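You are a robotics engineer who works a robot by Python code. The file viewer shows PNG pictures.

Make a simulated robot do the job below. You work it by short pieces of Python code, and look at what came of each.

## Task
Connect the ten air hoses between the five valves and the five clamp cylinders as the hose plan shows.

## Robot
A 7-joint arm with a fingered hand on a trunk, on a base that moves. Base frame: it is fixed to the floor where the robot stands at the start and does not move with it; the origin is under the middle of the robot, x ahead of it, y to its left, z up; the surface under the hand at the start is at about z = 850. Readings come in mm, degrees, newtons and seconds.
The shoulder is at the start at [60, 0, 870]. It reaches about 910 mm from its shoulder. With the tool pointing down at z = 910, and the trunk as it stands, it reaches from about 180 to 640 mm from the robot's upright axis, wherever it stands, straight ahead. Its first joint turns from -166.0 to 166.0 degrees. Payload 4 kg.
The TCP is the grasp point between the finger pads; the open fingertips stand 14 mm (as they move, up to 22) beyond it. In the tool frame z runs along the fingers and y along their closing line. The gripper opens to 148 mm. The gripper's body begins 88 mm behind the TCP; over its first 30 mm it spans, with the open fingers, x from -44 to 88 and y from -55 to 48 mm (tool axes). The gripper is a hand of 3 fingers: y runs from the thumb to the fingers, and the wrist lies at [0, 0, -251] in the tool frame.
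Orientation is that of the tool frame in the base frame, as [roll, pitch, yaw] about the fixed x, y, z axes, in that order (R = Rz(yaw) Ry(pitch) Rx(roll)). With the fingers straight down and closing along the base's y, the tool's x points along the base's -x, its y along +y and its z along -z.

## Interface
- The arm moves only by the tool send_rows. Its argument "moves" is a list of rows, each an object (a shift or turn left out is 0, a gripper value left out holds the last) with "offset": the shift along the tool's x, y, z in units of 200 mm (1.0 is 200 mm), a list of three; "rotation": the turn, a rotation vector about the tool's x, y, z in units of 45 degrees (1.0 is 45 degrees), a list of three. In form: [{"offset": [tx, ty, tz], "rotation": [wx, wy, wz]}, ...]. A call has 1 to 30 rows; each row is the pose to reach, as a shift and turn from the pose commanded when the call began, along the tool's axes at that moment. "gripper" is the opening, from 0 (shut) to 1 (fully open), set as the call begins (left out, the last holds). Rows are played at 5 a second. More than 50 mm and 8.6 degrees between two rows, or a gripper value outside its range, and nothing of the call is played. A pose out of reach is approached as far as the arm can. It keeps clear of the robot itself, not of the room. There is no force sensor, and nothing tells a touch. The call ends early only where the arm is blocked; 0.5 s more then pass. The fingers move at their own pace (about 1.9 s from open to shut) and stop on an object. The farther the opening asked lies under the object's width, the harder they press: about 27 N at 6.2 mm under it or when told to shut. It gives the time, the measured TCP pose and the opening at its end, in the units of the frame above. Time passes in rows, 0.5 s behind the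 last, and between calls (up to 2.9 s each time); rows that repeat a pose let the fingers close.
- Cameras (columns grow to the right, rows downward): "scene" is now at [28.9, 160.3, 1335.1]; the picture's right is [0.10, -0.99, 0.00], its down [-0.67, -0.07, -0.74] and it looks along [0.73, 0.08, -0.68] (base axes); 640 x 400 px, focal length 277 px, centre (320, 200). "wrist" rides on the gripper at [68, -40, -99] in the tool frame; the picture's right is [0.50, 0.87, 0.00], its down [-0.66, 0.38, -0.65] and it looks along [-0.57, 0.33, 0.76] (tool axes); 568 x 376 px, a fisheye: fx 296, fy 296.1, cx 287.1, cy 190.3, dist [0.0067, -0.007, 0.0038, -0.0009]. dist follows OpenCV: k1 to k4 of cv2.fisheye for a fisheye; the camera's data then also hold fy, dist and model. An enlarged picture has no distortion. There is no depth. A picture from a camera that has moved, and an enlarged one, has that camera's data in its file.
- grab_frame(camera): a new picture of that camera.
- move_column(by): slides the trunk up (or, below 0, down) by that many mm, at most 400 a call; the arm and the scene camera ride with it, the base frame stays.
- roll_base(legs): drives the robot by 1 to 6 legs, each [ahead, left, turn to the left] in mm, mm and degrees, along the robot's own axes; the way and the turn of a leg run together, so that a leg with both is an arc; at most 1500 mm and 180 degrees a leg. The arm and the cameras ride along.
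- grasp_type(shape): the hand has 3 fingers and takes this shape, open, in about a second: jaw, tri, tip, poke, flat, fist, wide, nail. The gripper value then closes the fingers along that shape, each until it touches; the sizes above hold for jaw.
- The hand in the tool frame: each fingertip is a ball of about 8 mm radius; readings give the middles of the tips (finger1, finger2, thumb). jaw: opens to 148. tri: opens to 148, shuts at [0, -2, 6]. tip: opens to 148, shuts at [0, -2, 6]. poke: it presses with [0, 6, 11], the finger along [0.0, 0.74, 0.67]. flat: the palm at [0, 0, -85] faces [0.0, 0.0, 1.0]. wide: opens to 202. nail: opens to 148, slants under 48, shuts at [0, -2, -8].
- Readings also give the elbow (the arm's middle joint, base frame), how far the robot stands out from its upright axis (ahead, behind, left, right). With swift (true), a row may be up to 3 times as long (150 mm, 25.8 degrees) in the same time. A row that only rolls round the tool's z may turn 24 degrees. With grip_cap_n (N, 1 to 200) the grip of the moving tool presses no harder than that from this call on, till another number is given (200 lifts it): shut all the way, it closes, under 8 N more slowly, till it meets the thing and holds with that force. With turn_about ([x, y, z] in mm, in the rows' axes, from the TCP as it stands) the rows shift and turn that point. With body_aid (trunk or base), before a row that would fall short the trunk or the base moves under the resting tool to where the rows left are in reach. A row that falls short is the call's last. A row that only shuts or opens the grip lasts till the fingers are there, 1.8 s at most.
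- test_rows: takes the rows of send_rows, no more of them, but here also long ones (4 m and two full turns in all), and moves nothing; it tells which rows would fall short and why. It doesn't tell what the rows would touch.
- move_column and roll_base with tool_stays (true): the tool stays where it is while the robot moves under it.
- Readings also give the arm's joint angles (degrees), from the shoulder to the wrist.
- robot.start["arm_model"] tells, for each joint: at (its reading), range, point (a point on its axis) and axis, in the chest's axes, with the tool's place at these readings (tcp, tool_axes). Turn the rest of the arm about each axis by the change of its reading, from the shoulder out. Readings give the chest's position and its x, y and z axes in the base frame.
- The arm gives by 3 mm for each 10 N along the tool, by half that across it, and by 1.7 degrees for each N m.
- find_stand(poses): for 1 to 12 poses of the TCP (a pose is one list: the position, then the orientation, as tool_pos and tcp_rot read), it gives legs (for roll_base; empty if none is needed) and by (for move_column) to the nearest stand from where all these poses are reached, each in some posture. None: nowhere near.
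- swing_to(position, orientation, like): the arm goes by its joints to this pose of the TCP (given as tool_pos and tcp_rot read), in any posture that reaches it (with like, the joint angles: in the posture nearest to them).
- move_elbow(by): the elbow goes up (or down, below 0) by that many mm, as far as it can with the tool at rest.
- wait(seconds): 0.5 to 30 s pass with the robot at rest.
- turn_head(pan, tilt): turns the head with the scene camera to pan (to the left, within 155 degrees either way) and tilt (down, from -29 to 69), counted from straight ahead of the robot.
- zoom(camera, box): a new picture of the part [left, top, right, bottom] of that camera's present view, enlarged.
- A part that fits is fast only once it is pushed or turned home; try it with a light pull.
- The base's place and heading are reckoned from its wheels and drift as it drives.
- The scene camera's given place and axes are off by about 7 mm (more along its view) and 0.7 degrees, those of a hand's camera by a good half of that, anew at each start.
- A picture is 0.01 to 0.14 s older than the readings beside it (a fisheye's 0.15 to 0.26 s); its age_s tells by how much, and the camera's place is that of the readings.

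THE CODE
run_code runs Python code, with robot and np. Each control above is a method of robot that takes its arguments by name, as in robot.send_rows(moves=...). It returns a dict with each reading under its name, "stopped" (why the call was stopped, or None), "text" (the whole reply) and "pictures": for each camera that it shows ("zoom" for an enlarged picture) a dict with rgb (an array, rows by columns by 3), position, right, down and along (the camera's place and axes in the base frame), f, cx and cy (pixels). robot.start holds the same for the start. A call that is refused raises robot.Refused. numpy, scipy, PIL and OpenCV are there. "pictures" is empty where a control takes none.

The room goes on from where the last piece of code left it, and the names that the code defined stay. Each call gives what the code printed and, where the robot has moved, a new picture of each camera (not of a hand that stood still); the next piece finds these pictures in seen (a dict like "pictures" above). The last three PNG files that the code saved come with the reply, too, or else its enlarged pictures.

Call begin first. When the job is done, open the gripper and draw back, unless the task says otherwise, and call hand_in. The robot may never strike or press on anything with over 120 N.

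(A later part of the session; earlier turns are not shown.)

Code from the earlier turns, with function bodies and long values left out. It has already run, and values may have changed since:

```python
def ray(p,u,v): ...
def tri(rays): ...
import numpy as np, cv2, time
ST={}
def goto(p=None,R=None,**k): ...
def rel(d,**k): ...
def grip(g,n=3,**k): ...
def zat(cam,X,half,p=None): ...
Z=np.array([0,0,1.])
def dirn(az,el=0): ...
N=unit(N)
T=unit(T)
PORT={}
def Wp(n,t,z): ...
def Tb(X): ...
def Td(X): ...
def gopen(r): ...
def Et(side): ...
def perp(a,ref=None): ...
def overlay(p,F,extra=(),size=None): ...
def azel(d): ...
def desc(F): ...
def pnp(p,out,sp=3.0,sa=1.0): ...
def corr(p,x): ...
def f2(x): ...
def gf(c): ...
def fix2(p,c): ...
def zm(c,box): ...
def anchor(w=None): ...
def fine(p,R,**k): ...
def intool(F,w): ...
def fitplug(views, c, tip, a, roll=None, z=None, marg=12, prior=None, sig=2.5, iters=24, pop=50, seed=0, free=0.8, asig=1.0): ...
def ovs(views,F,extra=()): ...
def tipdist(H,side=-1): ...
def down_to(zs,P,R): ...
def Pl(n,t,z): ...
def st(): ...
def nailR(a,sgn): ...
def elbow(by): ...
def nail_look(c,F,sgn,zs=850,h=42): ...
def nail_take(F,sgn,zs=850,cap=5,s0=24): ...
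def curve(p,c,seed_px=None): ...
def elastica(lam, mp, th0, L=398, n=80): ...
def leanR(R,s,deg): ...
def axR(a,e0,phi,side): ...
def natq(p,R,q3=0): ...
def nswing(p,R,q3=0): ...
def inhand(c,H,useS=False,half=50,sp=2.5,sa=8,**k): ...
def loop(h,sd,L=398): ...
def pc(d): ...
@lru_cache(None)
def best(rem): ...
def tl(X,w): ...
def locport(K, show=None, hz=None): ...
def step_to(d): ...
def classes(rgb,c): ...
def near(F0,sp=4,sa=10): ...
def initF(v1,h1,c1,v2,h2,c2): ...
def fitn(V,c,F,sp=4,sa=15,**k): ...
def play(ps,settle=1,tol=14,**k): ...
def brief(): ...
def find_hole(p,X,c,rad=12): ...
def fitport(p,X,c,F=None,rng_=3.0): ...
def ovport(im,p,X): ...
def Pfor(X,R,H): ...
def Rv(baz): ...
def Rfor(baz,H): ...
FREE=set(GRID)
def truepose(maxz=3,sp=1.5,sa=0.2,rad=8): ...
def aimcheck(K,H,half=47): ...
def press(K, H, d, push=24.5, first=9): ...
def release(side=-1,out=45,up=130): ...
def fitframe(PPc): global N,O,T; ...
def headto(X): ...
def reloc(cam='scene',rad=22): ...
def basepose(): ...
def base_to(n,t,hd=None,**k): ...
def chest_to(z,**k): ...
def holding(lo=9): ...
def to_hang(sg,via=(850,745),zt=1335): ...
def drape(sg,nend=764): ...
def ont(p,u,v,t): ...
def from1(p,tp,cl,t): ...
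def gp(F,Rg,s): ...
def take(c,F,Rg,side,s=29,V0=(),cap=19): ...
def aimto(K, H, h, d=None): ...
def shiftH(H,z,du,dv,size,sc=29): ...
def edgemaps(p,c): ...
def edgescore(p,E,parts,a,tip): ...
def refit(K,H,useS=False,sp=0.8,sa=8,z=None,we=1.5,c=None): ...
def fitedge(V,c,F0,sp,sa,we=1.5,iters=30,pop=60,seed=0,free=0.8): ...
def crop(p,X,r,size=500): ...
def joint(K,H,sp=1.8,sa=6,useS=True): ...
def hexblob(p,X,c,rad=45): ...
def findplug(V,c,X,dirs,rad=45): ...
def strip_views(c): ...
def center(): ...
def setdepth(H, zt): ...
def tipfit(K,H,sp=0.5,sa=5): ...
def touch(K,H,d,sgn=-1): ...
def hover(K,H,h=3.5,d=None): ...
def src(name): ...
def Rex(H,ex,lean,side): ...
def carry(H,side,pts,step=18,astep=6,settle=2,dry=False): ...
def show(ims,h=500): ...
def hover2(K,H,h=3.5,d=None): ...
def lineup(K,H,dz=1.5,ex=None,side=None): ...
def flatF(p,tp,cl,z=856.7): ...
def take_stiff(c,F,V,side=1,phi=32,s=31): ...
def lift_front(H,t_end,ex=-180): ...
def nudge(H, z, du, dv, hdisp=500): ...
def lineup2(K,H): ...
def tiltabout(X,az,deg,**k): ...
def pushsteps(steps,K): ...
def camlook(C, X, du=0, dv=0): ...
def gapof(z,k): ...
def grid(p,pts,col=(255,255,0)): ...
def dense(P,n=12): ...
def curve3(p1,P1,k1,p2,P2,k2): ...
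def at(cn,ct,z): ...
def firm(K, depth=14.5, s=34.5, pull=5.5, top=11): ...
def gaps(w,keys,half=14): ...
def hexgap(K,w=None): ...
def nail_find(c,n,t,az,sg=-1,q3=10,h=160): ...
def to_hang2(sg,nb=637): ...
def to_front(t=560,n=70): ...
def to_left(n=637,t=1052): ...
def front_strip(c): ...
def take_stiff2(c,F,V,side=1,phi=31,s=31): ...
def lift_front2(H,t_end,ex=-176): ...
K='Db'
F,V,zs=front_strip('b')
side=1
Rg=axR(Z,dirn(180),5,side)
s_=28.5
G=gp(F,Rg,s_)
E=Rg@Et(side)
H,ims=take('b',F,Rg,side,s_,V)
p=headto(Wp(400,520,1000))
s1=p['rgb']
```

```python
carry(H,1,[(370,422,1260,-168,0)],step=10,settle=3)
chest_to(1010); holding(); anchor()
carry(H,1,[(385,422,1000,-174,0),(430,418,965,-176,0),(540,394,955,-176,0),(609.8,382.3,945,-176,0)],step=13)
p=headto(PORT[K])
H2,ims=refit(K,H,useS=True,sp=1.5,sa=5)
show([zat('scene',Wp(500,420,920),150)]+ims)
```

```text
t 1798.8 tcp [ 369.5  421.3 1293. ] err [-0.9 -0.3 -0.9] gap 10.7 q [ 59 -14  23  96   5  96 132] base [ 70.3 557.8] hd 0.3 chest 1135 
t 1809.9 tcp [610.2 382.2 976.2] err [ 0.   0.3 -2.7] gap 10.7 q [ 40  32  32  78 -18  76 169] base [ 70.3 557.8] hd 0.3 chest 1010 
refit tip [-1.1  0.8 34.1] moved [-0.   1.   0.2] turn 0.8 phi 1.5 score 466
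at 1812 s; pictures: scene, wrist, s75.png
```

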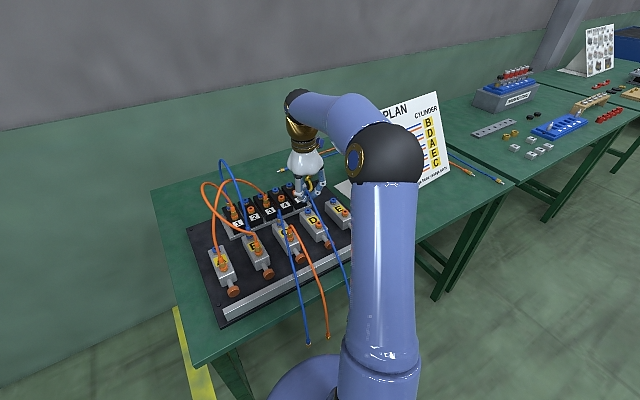

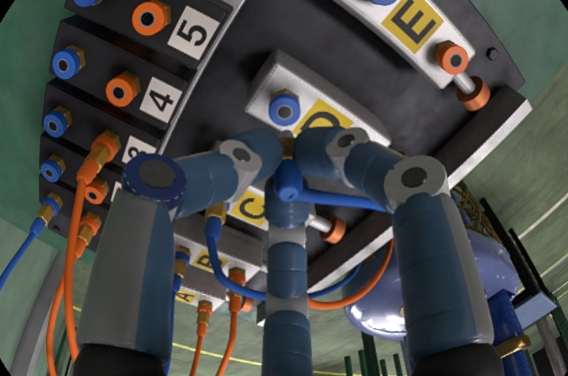

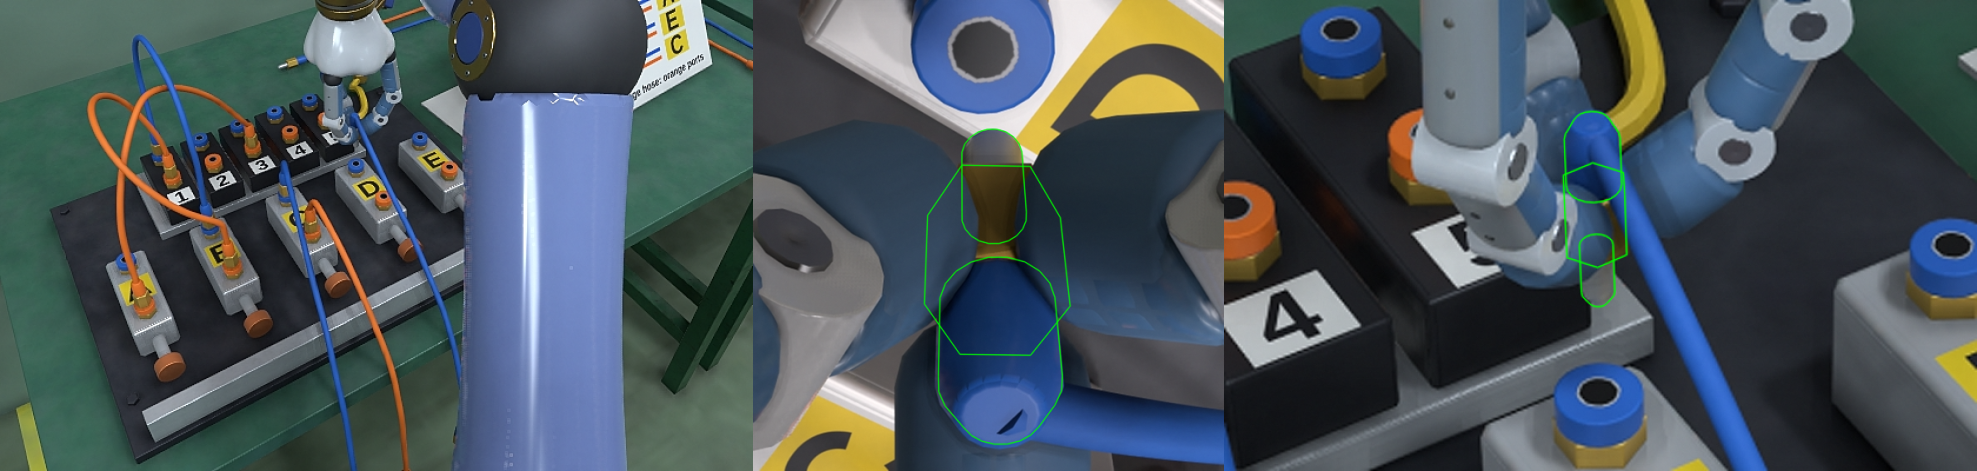

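```python
lib=r'''
def press2(K,H,d,push=24,stop_at=None):
    # enter, push home, pull lightly (about 8 N), push home again, go neutral
    c=K[1]; ims=[]; R=ST['cR']; zt=R[:,2]
    Cm=0.15*np.eye(3)+0.15*np.outer(zt,zt); give=Cm@Z; lat=(give-give[2]*Z)/give[2]
    P0=ST['cp']-d; w=gf('wrist'); e0=w['toolp']-ST['cp']
    def go(depth,ex):
        goto(P0-depth*Z-lat*ex,R,step=2.5,settle=2,tol=25); w=gf('wrist'); e=w['toolp']-ST['cp']-e0
        print('  cmd %.1f reached %.1f lateral %s gap %s'%(depth,depth-e[2],Td(e-lat*ex)[:2],ST['r']['finger_gap'])); return w,depth-e[2]
    def pic(w): ims.append(zat('wrist',PORT[K]+12*Z,47,w)['rgb'])
    goto(P0+2.5*Z,R,step=3,settle=0)
    w,r=go(5,0); pic(w)
    if r<2.8:
        print('did not enter'); goto(P0+5*Z,R,step=3); return False,ims
    w,r=go(12,2.4); w,r=go(18,5)
    w,r=go(push if r>12.5 else push-2,9); pic(w)
    if r<13.8:
        print('bound at',r); goto(P0-(r-0.5)*Z,R,step=2.5,settle=1,tol=25); return False,ims
    rb=r; goto(P0-(rb-1)*Z,R,step=3,settle=0,tol=25)
    w,r=go(rb-3.7,0); pic(w)
    w,r2=go(rb+6,6); pic(w)
    goto(P0-(rb-0.5)*Z,R,step=3,settle=1,tol=25)
    return r>rb-2.6,ims
def keepaxis(Hn,Ho): return Hn[0],Ho[1]
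def lineup3(K,H,dotouch=True):
    ims=[]
    if dotouch:
        aimto(K,H,9); d,im0,z,Ft=aimcheck(K,H); ims.append(im0)
        H=keepaxis(touch(K,H,d),H)
    d,i2=hover2(K,H); z=zat('wrist',PORT[K]+10*Z,47)
    return H,d,z,ims+i2
'''
open('lib24.py','a').write(lib); exec(lib)
H=H2
carry(H,1,[(609.8,382.3,932,-168,0)],step=8)
H,d,z,ims=lineup3(K,H)
show(ims,600)
```

```text
t 1812.4 tcp [608.5 383.4 964.4] err [-2.2  1.1 -1.7] gap 10.7 q [ 42  32  35  81 -20  73 163] base [ 70.3 557.8] hd 0.3 chest 1010 
aim Db ports 0 pnp [0. 0. 0.] ring shift [-1.3  1.1] (196) tip-hole [-0.1 -1.3 14.3] tilt 0.3
aim Db ports 0 pnp [0. 0. 0.] ring shift [-1.2  0.8] (169) tip-hole [ 1.3 -0.2  8.6] tilt 0.3
touch at -4.5 give 3.8 ports 0 tip in tool [-1.1  0.8 34.1] -> [-1.1  0.8 34.2]
aim Db ports 0 pnp [0. 0. 0.] ring shift [-1.1 -0.1] (148) tip-hole [4.1 5.4 5.2] tilt 0.3
aim Db ports 0 pnp [0. 0. 0.] ring shift [-1.8 -0.1] (161) tip-hole [-0.5  0.2  4.1] tilt 0.3
at 1820 s; pictures: scene, wrist, s76.png
```

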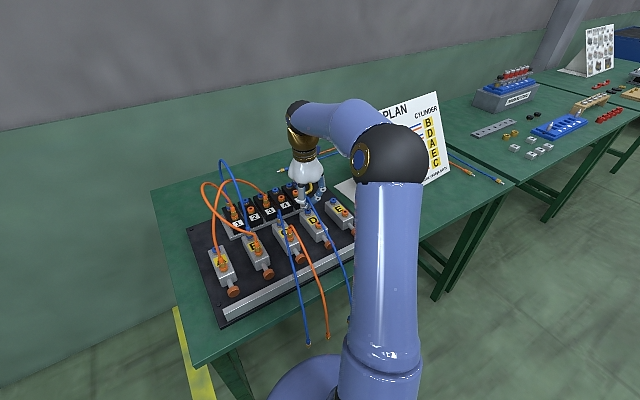

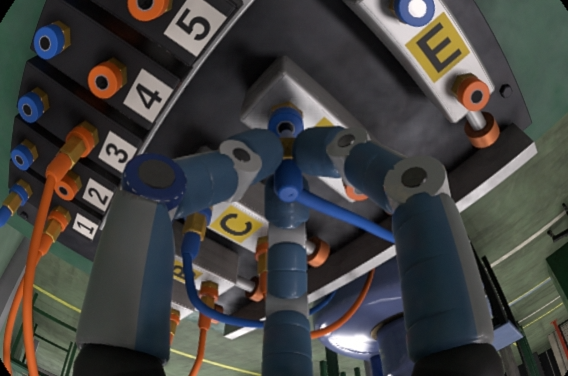

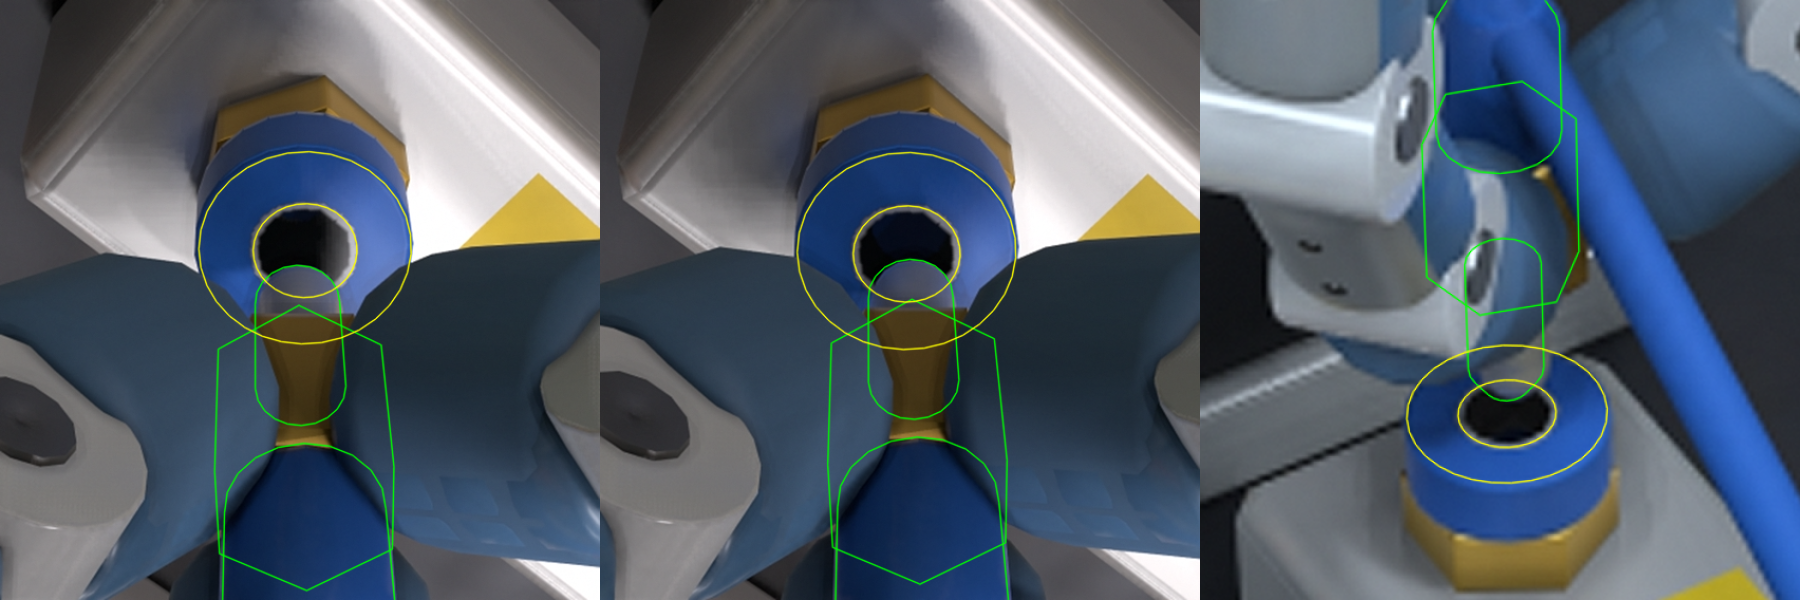

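```python
ok,im=press2(K,H,d); print(ok)
show(im+[zat('scene',PORT[K]+10*Z,18)])
```

```text
cmd 5.0 reached 5.1 lateral [0.7 0.9] gap 10.9
  cmd 12.0 reached 9.9 lateral [0.7 1.1] gap 10.9
  cmd 18.0 reached 11.9 lateral [ 0.3 -0.1] gap 10.9
  cmd 22.0 reached 15.8 lateral [1.  1.1] gap 11.0
  cmd 12.1 reached 14.6 lateral [ 0.7 -0.1] gap 10.7
  cmd 21.8 reached 16.7 lateral [1.  0.3] gap 10.9
True
at 1829 s; pictures: scene, wrist, s77.png
```

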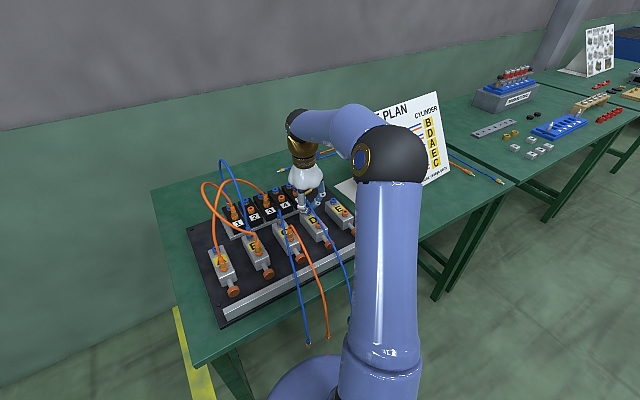

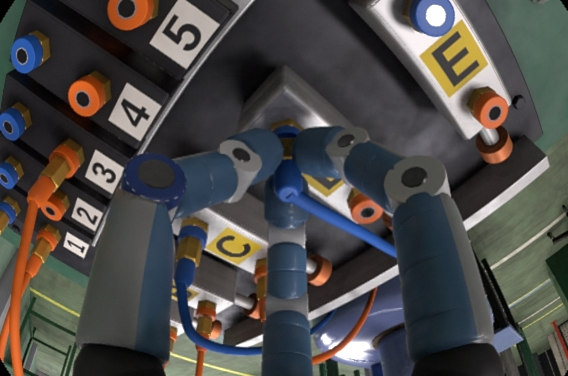

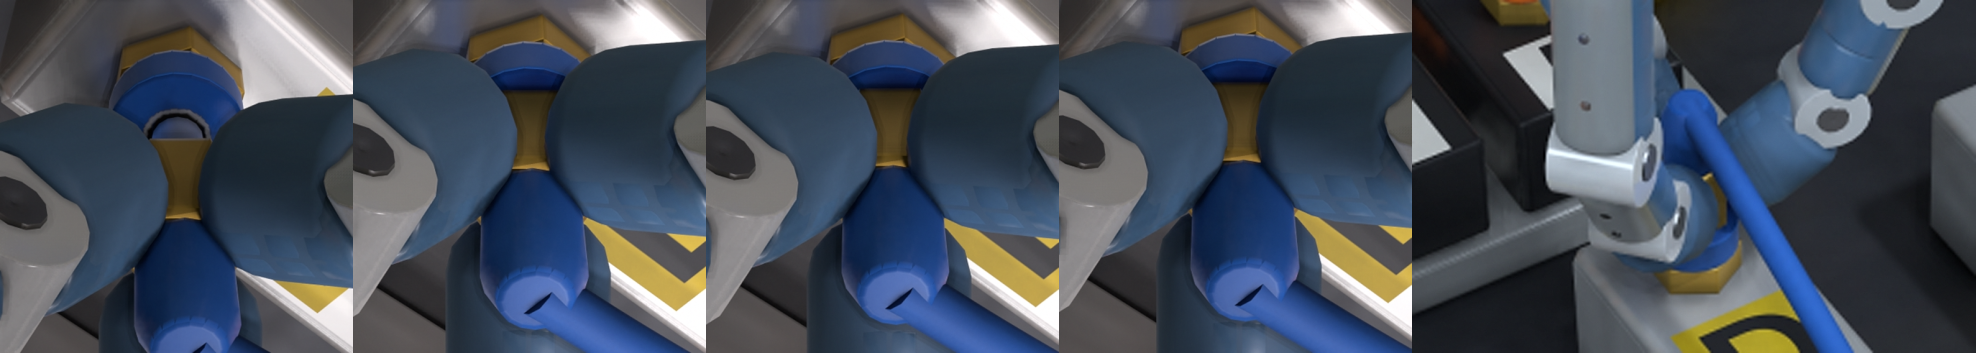

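```python
FREE.discard('Db')
grip(gopen(21),5,grip_cap_n=8); rel([0,0,50],step=8); rel(110*Z,step=20)
nswing(Wp(380,250,1120),Rv(200),q3=0); chest_to(900,tool_stays=True)
p=headto(Wp(350,450,740)); s=zat('scene',Wp(350,450,740),70,p)
show([p,s],600); brief()
```

```text
like [  51.3    6.3    0.6   84.6   -0.1   89.1 -130.5] 0.0
t 1839.3 tcp [ 380.4  250.7 1120.3] err [0. 0. 0.] gap 27.0 q [  54    6    4   85   -1   89 -130] base [ 70.3 557.8] hd 0.3 chest 1009 
t 1841.5 tcp [ 380.9  250.5 1119.9] err [0. 0. 0.] gap 27.0 q [  50   12   -1   57    0  111 -130] base [ 70.3 557.8] hd 0.3 chest 902
at 1843 s; pictures: scene, wrist, s78.png
```

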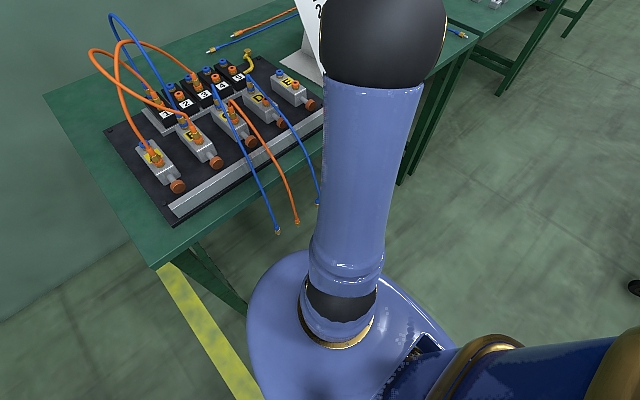

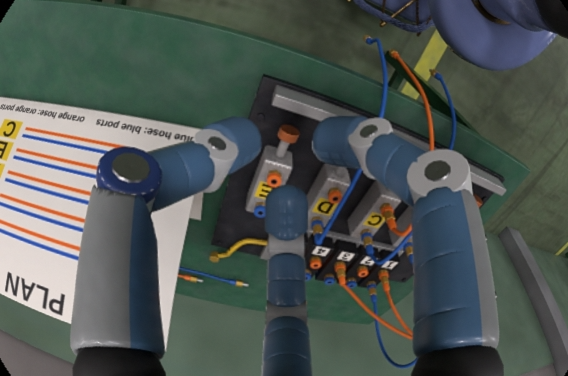

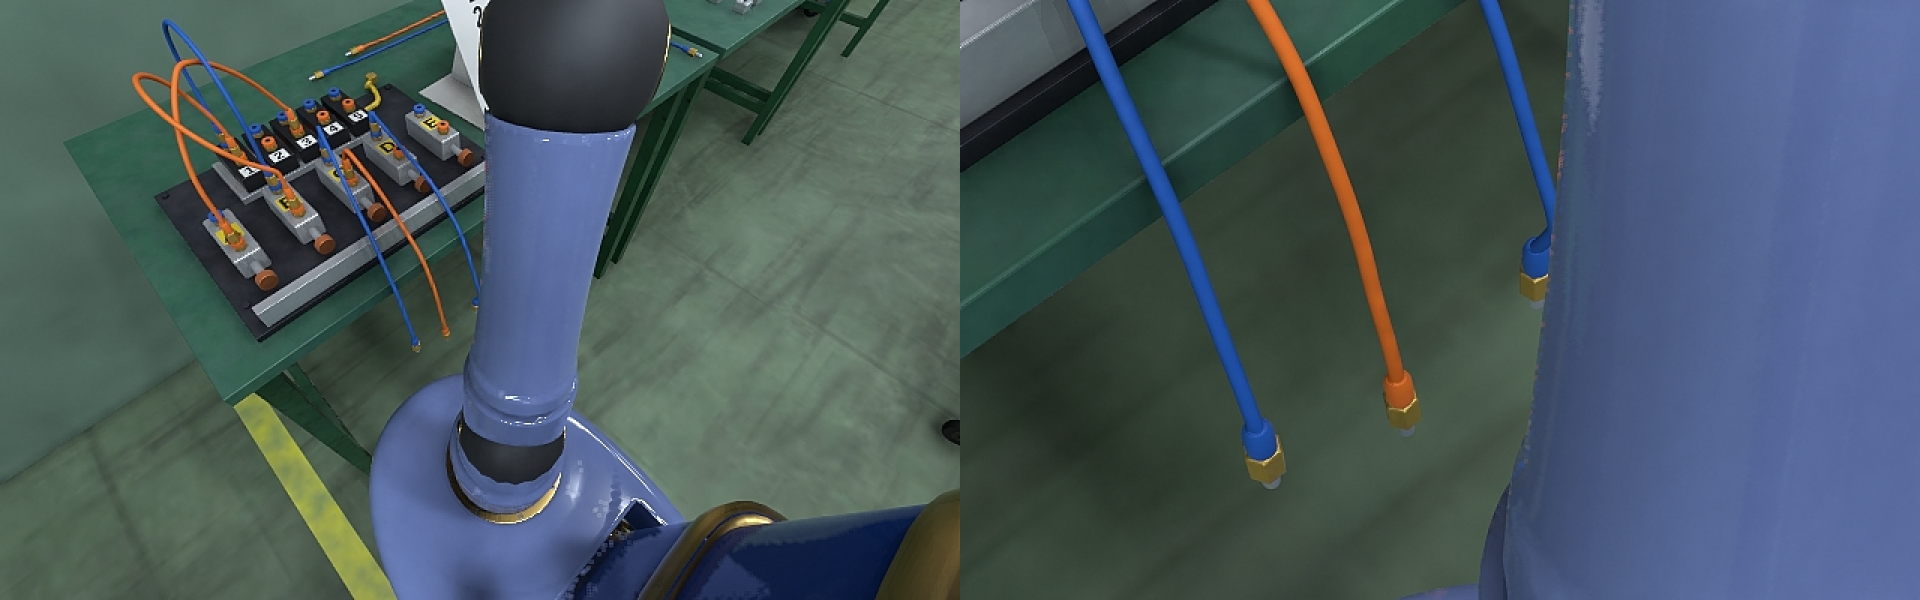

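```python
w=gf('wrist')
Xo,e=tri([ray(p,297,222),ray(w,394,53)]); print(Tb(Xo),e)
Xb,e=tri([ray(p,278,231),ray(w,434,73)]); print(Tb(Xb),e)
base_to(-100,560,0)
side=1; c='o'; Rg=axR(Z,dirn(180),25,side)
F=dict(tip=Xo-22*Z,a=Z); G=gp(F,Rg,28.5); E=Rg@Et(side)
nswing(Wp(290,470,950),Rg,q3=0); chest_to(840,tool_stays=True)
grip(gopen(30),2,grip_cap_n=8)
goto(G+20*E-70*Rg[:,2]-25*N,Rg,step=20,settle=2); w=anchor(); brief()
p=headto(Xo); V=[zat('wrist',Xo,60,w),zat('scene',Xo,25,p)]
show([w]+V)
```

```text
[363.9 465.5 660.2] [0.45, 0.45]
[354.8 532.5 714.5] [1.0, 1.0]
t 1844.3 tcp [ 210.   253.3 1120.1] err [0. 0. 0.] gap 27.0 q [  50   12   -1   57    0  110 -130] base [-102.4  556.2] hd 0.3 chest 903 
like [ 14.4 -19.3  -5.9 125.5   8.3  50.4 -24.1] 0.0
t 1846.6 tcp [291.  469.8 949.5] err [0. 0. 0.] gap 27.1 q [ 15 -19  -5 125   9  51 -24] base [-105.3  555.9] hd 0.0 chest 903 
t 1852.1 tcp [287.2 464.4 727.2] err [-0.5  0.1  0.4] gap 45.2 q [  6  -5 -17 145  27  18 -46] base [-105.3  555.9] hd 0.0 chest 841
at 1853 s; pictures: scene, wrist, s79.png
```

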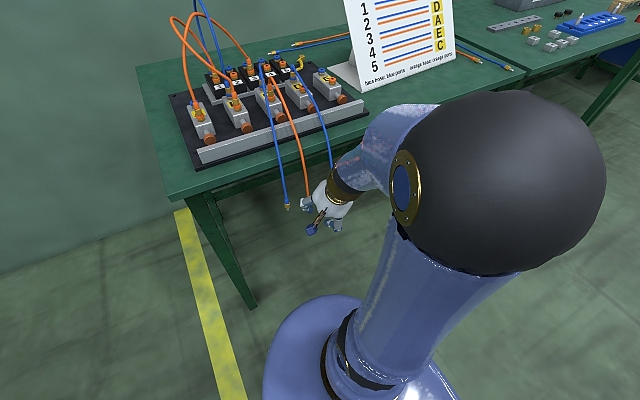

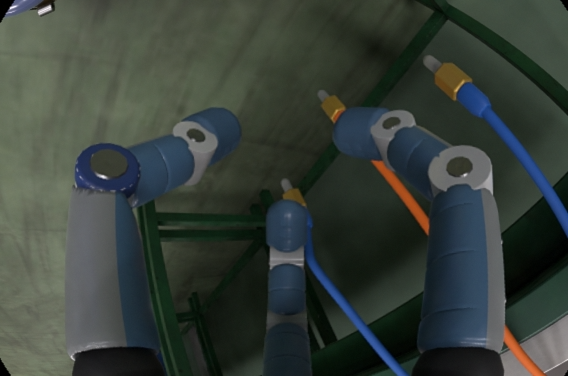

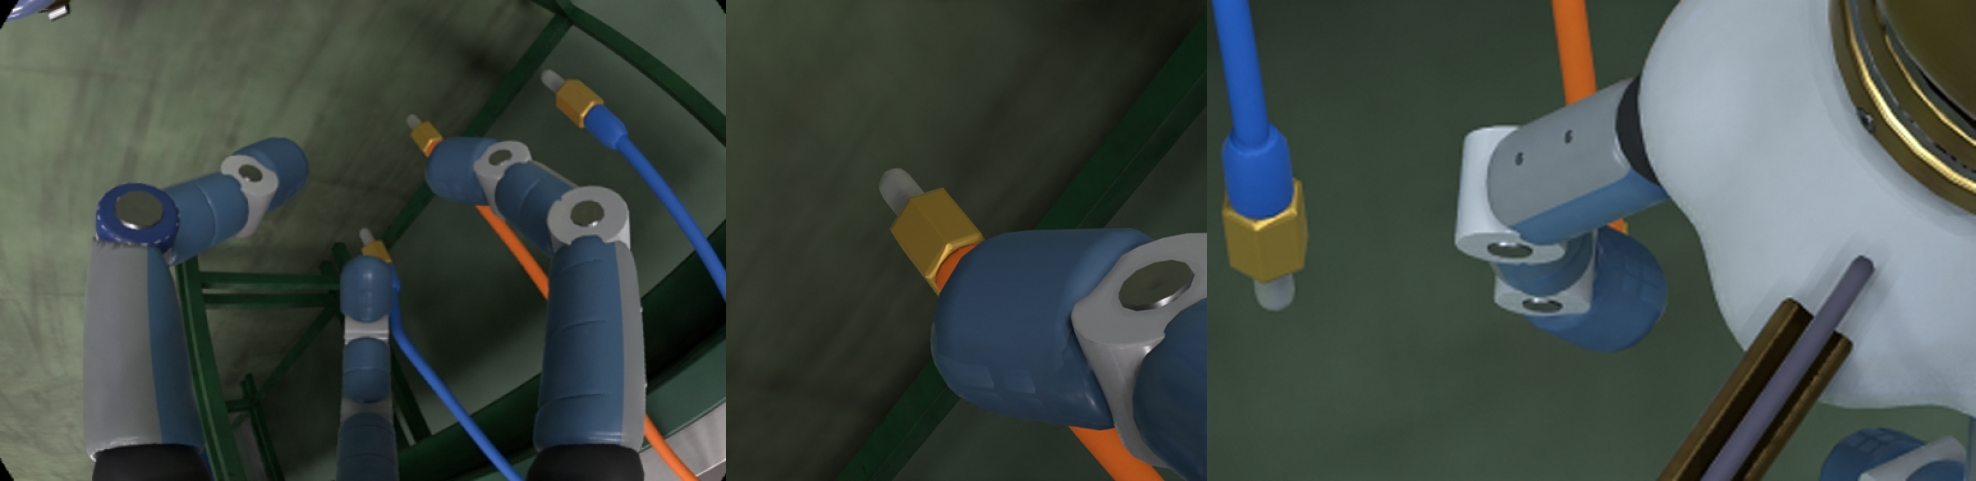

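```python
goto(G+10*E-45*Rg[:,2]+0*T,Rg,step=12,settle=2); w=anchor(); brief()
V=[zat('wrist',Xo,60,w),V[0]]
F=findplug(V,'o',Xo,[Z])
show([w]+ovs(V,F))
```

```text
t 1854.7 tcp [333.8 462.6 707.6] err [-0.5 -0.2 -0.1] gap 45.2 q [  5   5 -16 138  37  16 -54] base [-105.3  555.9] hd 0.0 chest 841 
hex at [354.4 471.2 661. ] [0.17, 0.17]
tip [358.2 468.6 638.5] hosedir az,el [101.5  88.3] score 629
at 1855 s; pictures: scene, wrist, s80.png
```

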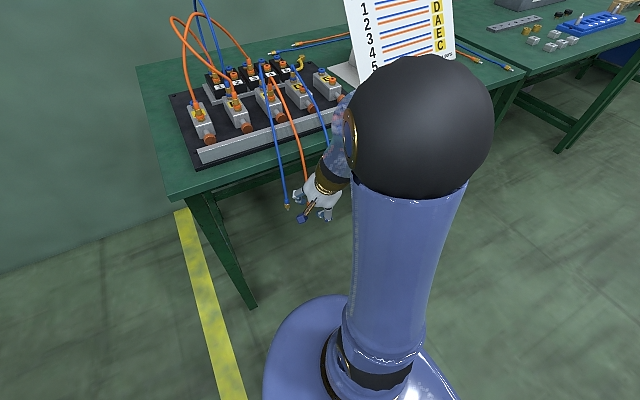

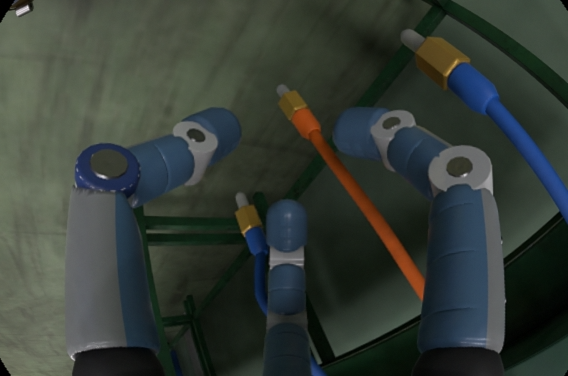

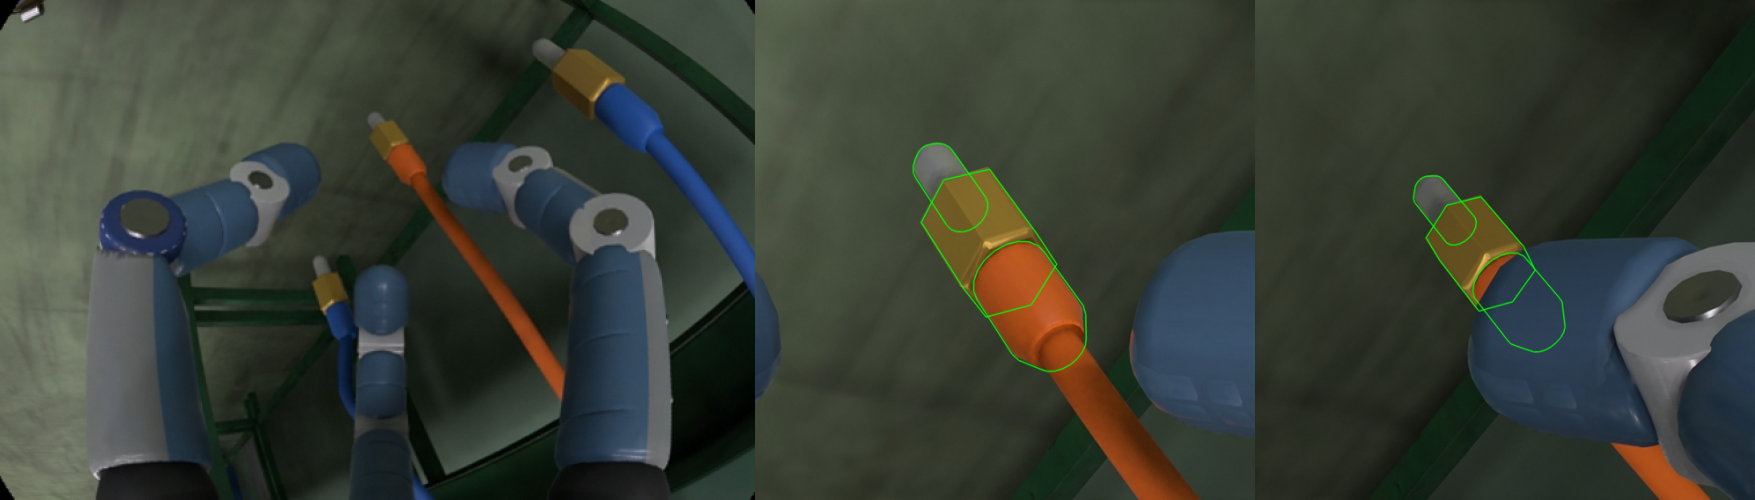

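```python
H,ims=take('o',F,Rg,side,28.5,V); brief(); show(ims)
```

```text
tip [360.3 469.2 636.1] hosedir az,el [96.8 88.8] score 924
gap 23.8 r [20.9 19.9 20. ] z [5.1 5.3 6.5] tcp [358.4 470.6 670.2] err [-0.2  0.7 -0.2]
gap 9.4 r [11.6 11.4 10.7] z [4.7 5.2 4.4] tcp [358.4 470.5 670.3] err [-0.2  0.7 -0.1]
tip [366.1 471.6 635.4] hosedir az,el [-178.    81.2] score 200 | in tool [ 1.  -7.7 34.9] [-0.003, 0.278, -0.961] phi 16.2
s [32.7 32.  28.4] up [-4.3 -3.8 11.4] lat [  9.3 -11.2  -1. ] d [10.3 11.8 11.4]
t 1862.4 tcp [357.8 471.1 670.5] err [-0.7  1.3  0.1] gap 9.4 q [ 10  14  -8 136  56  11 -70] base [-105.3  555.9] hd 0.0 chest 841
at 1862 s; pictures: scene, wrist, s81.png
```

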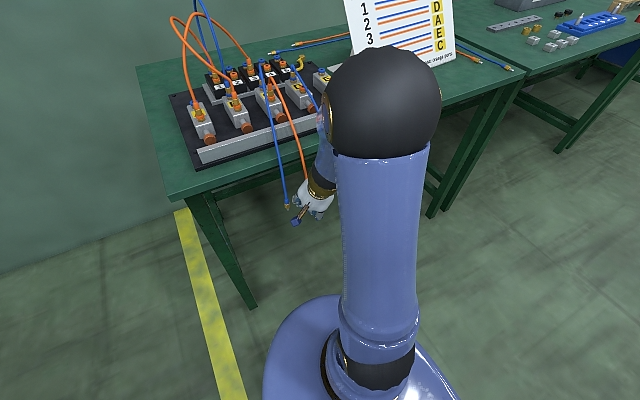

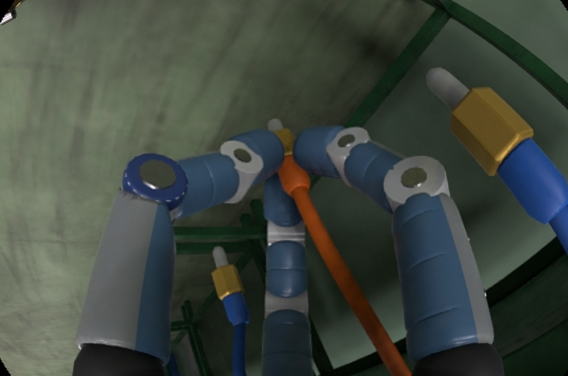

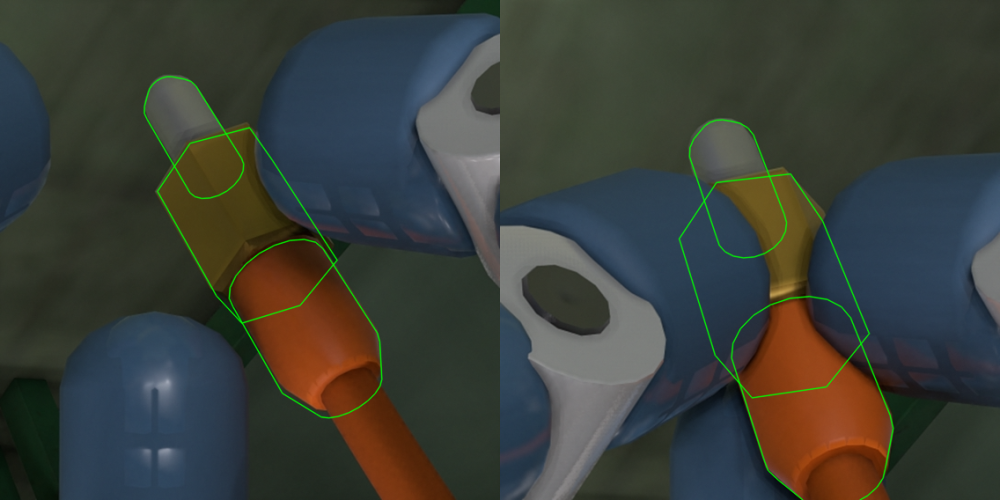

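```python
K='5o'
carry(H,1,[(340,470,690,0,-6),(330,468,900,0,0),(390,455,1030,10,10)],step=14)
chest_to(1050,tool_stays=True); holding(7.5)
base_to(20,520,tool_stays=True); base_to(85,490,tool_stays=True); holding(7.5)
carry(H,1,[(450,425,1090,35,15),(550,385,1110,80,15)],step=14)
p=reloc(); s1=zat('scene',Wp(580,430,1000),120,p)
show([p,s1],600)
```

```text
t 1869.7 tcp [ 396.4  455.2 1067.5] err [2.4 0.4 2. ] gap 9.4 q [  2  21 -24  44  13 111 -29] base [-105.3  555.9] hd 0.0 chest 841 
t 1876.7 tcp [ 397.4  453.3 1066.6] err [0. 0. 0.] gap 8.3 q [-10 -11 -22 119  -2  66 -20] base [ 23.1 522.6] hd 0.1 chest 1049 
t 1878.7 tcp [ 398.1  451.7 1065. ] err [0. 0. 0.] gap 8.4 q [-10 -23 -15 129  -5  68 -12] base [ 86.1 486.8] hd 0.0 chest 1048 
t 1882.1 tcp [ 552.5  393.9 1147.9] err [0.4 2.2 2.9] gap 8.4 q [-10  11 -28  82   6  88 -98] base [ 86.  486.8] hd 0.0 chest 1048 
frame from 7 shift [2.2 1.2] turn 0.01 res 0.50
at 1883 s; pictures: scene, wrist, s82.png
```

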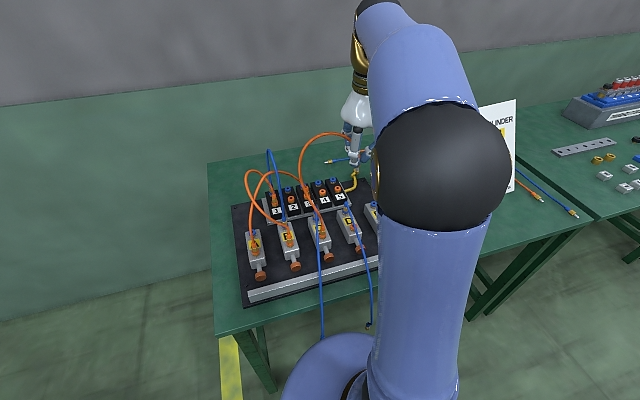

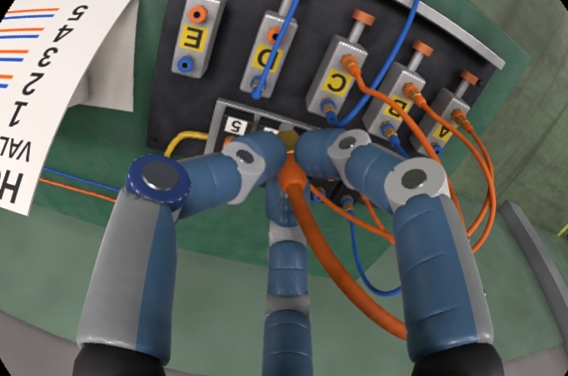

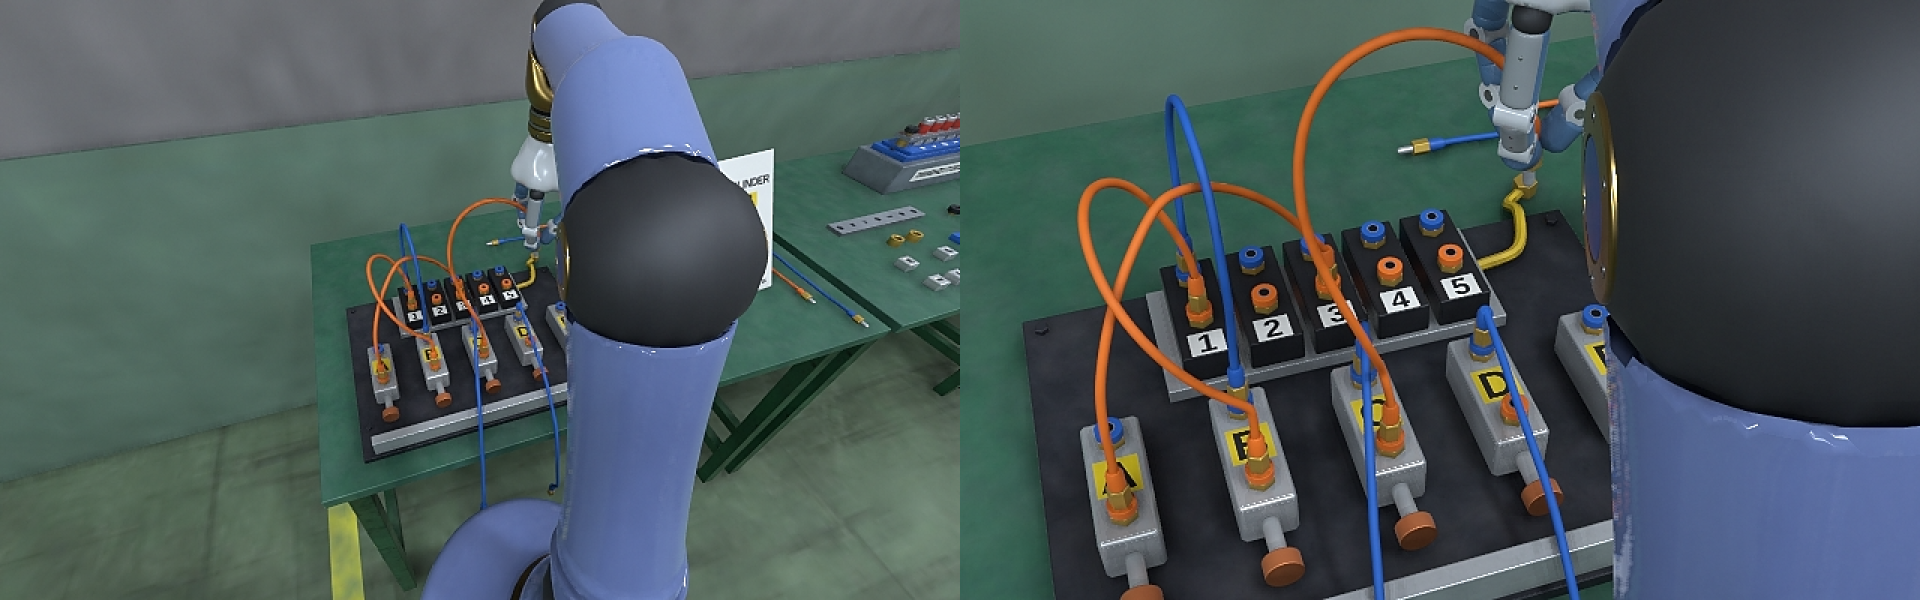

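```python
carry(H,1,[(650,365,1075,115,12),(704,372,990,138,4),(704.6,372.3,945,140,0)],step=13)
p=headto(PORT[K])
H2,ims=refit(K,H,useS=True,sp=2,sa=8)
show([zat('scene',Wp(620,420,980),120)]+ims)
```

```text
t 1888.3 tcp [705.5 373.  983.2] err [-1.5  1.5  2.6] gap 8.5 q [  12   61  -11   28   16  106 -156] base [ 83.8 485.7] hd 0.0 chest 1049 
refit tip [ 0.5 -0.6 38. ] moved [-0.5  7.   3.1] turn 12.2 phi 4.0 score 493
at 1889 s; pictures: scene, wrist, s83.png
```

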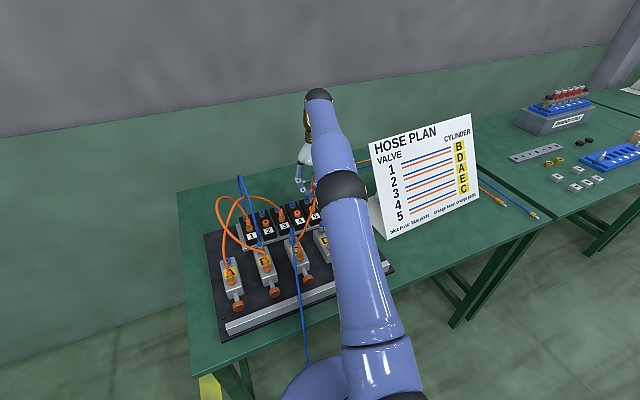

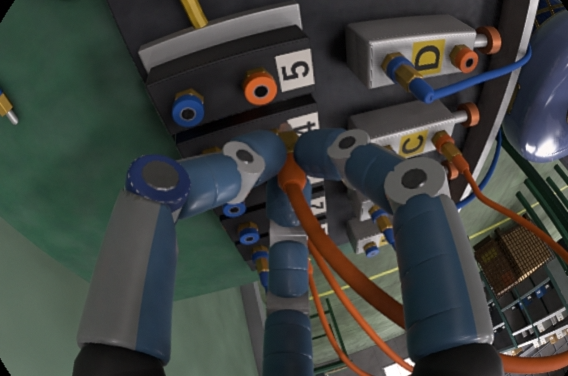

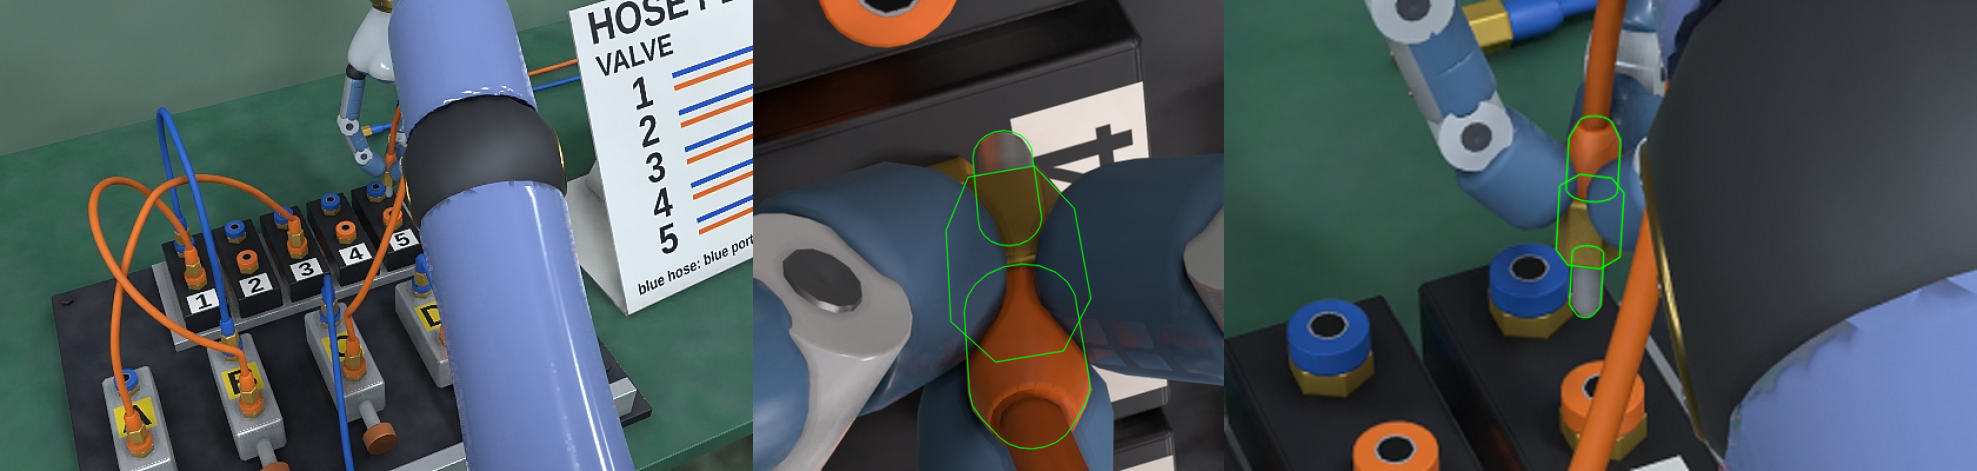

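```python
H=H2
carry(H,1,[(704.6,372.3,932,140,0)],step=8)
H,d,z,ims=lineup3(K,H)
show(ims,600)
```

```text
t 1890.6 tcp [704.8 373.4 972.6] err [-1.7  1.9  2.6] gap 8.5 q [   4   46  -18   58   15   82 -160] base [ 83.8 485.7] hd 0.0 chest 1048 
aim 5o ports 2 pnp [ 0.6 -1.8  0.6] ring shift [-0.2  0.2] (244) tip-hole [-0.1 -1.1 19. ] tilt 0.1
aim 5o ports 2 pnp [ 0.4 -0.4  0.3] ring shift [0. 0.] (218) tip-hole [0.4 0.3 8.2] tilt 0.2
touch at -2 give 3.5 ports 1 tip in tool [ 0.5 -0.6 38. ] -> [-0.2 -0.2 39.4]
aim 5o ports 2 pnp [ 1.7  0.1 -1.9] ring shift [-0.2 -0.1] (221) tip-hole [8.  0.7 3.7] tilt 0.2
aim 5o ports 1 pnp [ 0.5 -0.2 -0.1] ring shift [-0.1  0.2] (204) tip-hole [-0.4 -0.2  3.3] tilt 0.1
at 1897 s; pictures: scene, wrist, s84.png
```

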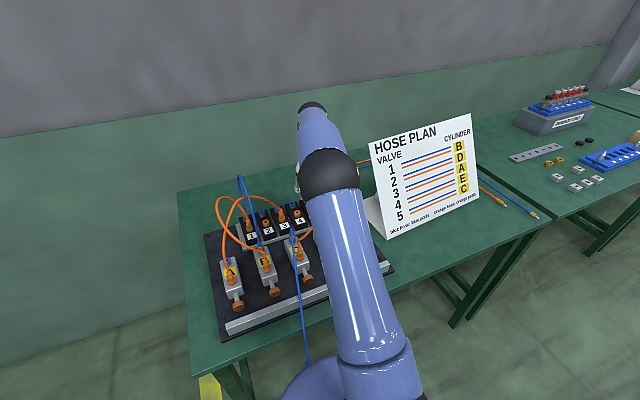

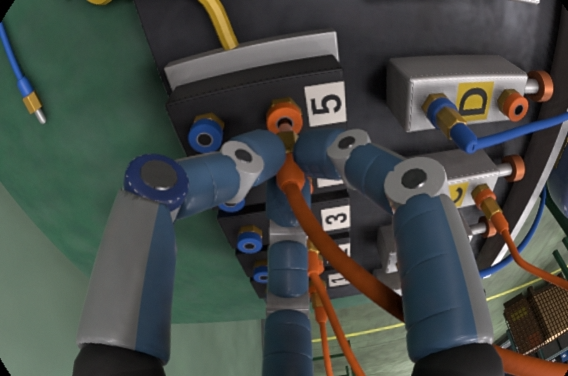

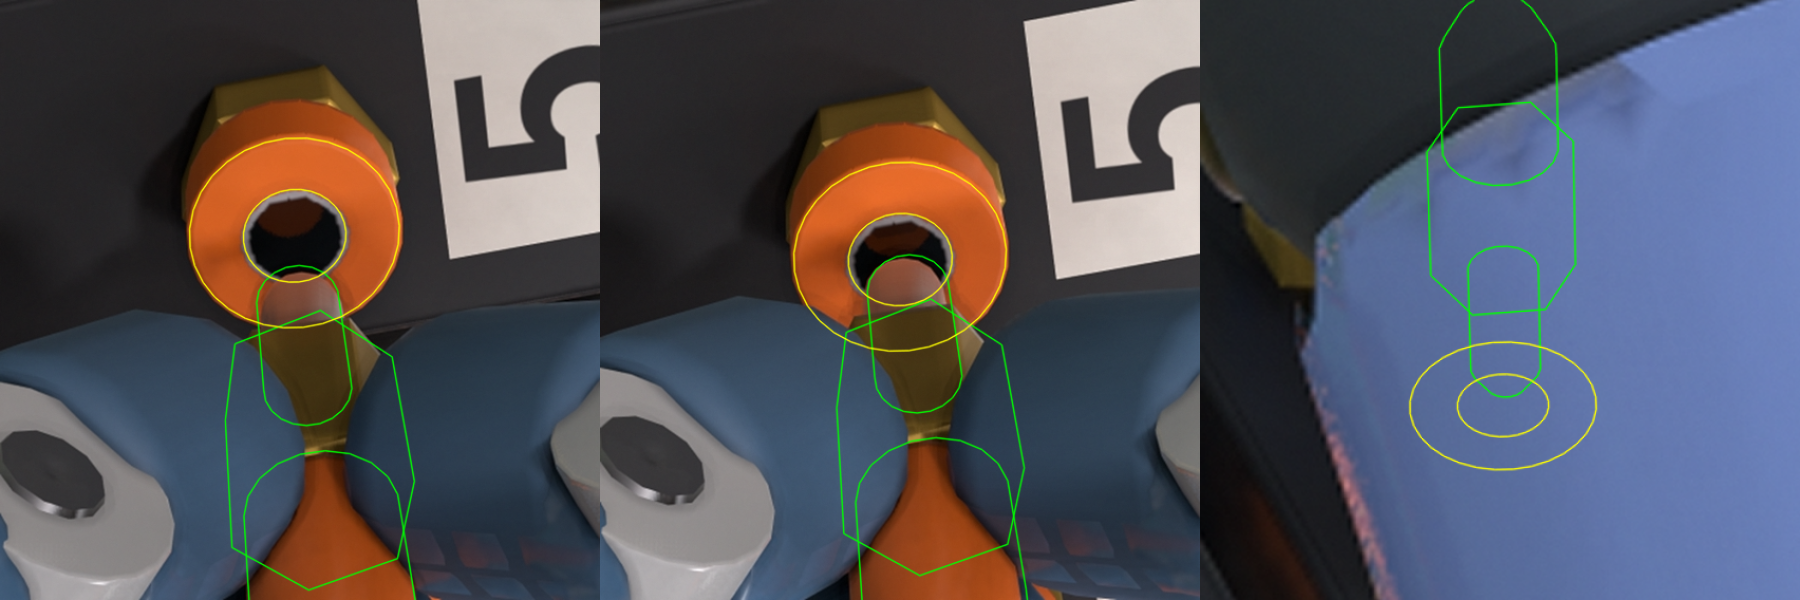

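```python
H=keepaxis(nudge(H,z,-2,4,600),H); d=aimcheck(K,H)[0]
ok,im=press2(K,H,d); print(ok)
show(im)
```

```text
aim 5o ports 2 pnp [ 0.8 -0.8 -0. ] ring shift [-0.  -0.1] (204) tip-hole [ 0.1 -0.1  3.4] tilt 0.1
  cmd 5.0 reached 4.0 lateral [-2.7  0.5] gap 9.4
  cmd 12.0 reached 9.0 lateral [-1.5 -0.3] gap 9.3
  cmd 18.0 reached 10.8 lateral [-1.  -0.5] gap 9.5
  cmd 22.0 reached 14.6 lateral [-0.7 -0.8] gap 9.6
  cmd 10.9 reached 13.9 lateral [-1.3  0.2] gap 9.0
  cmd 20.6 reached 14.7 lateral [-1.5  0.5] gap 9.5
True
at 1905 s; pictures: scene, wrist, s85.png
```

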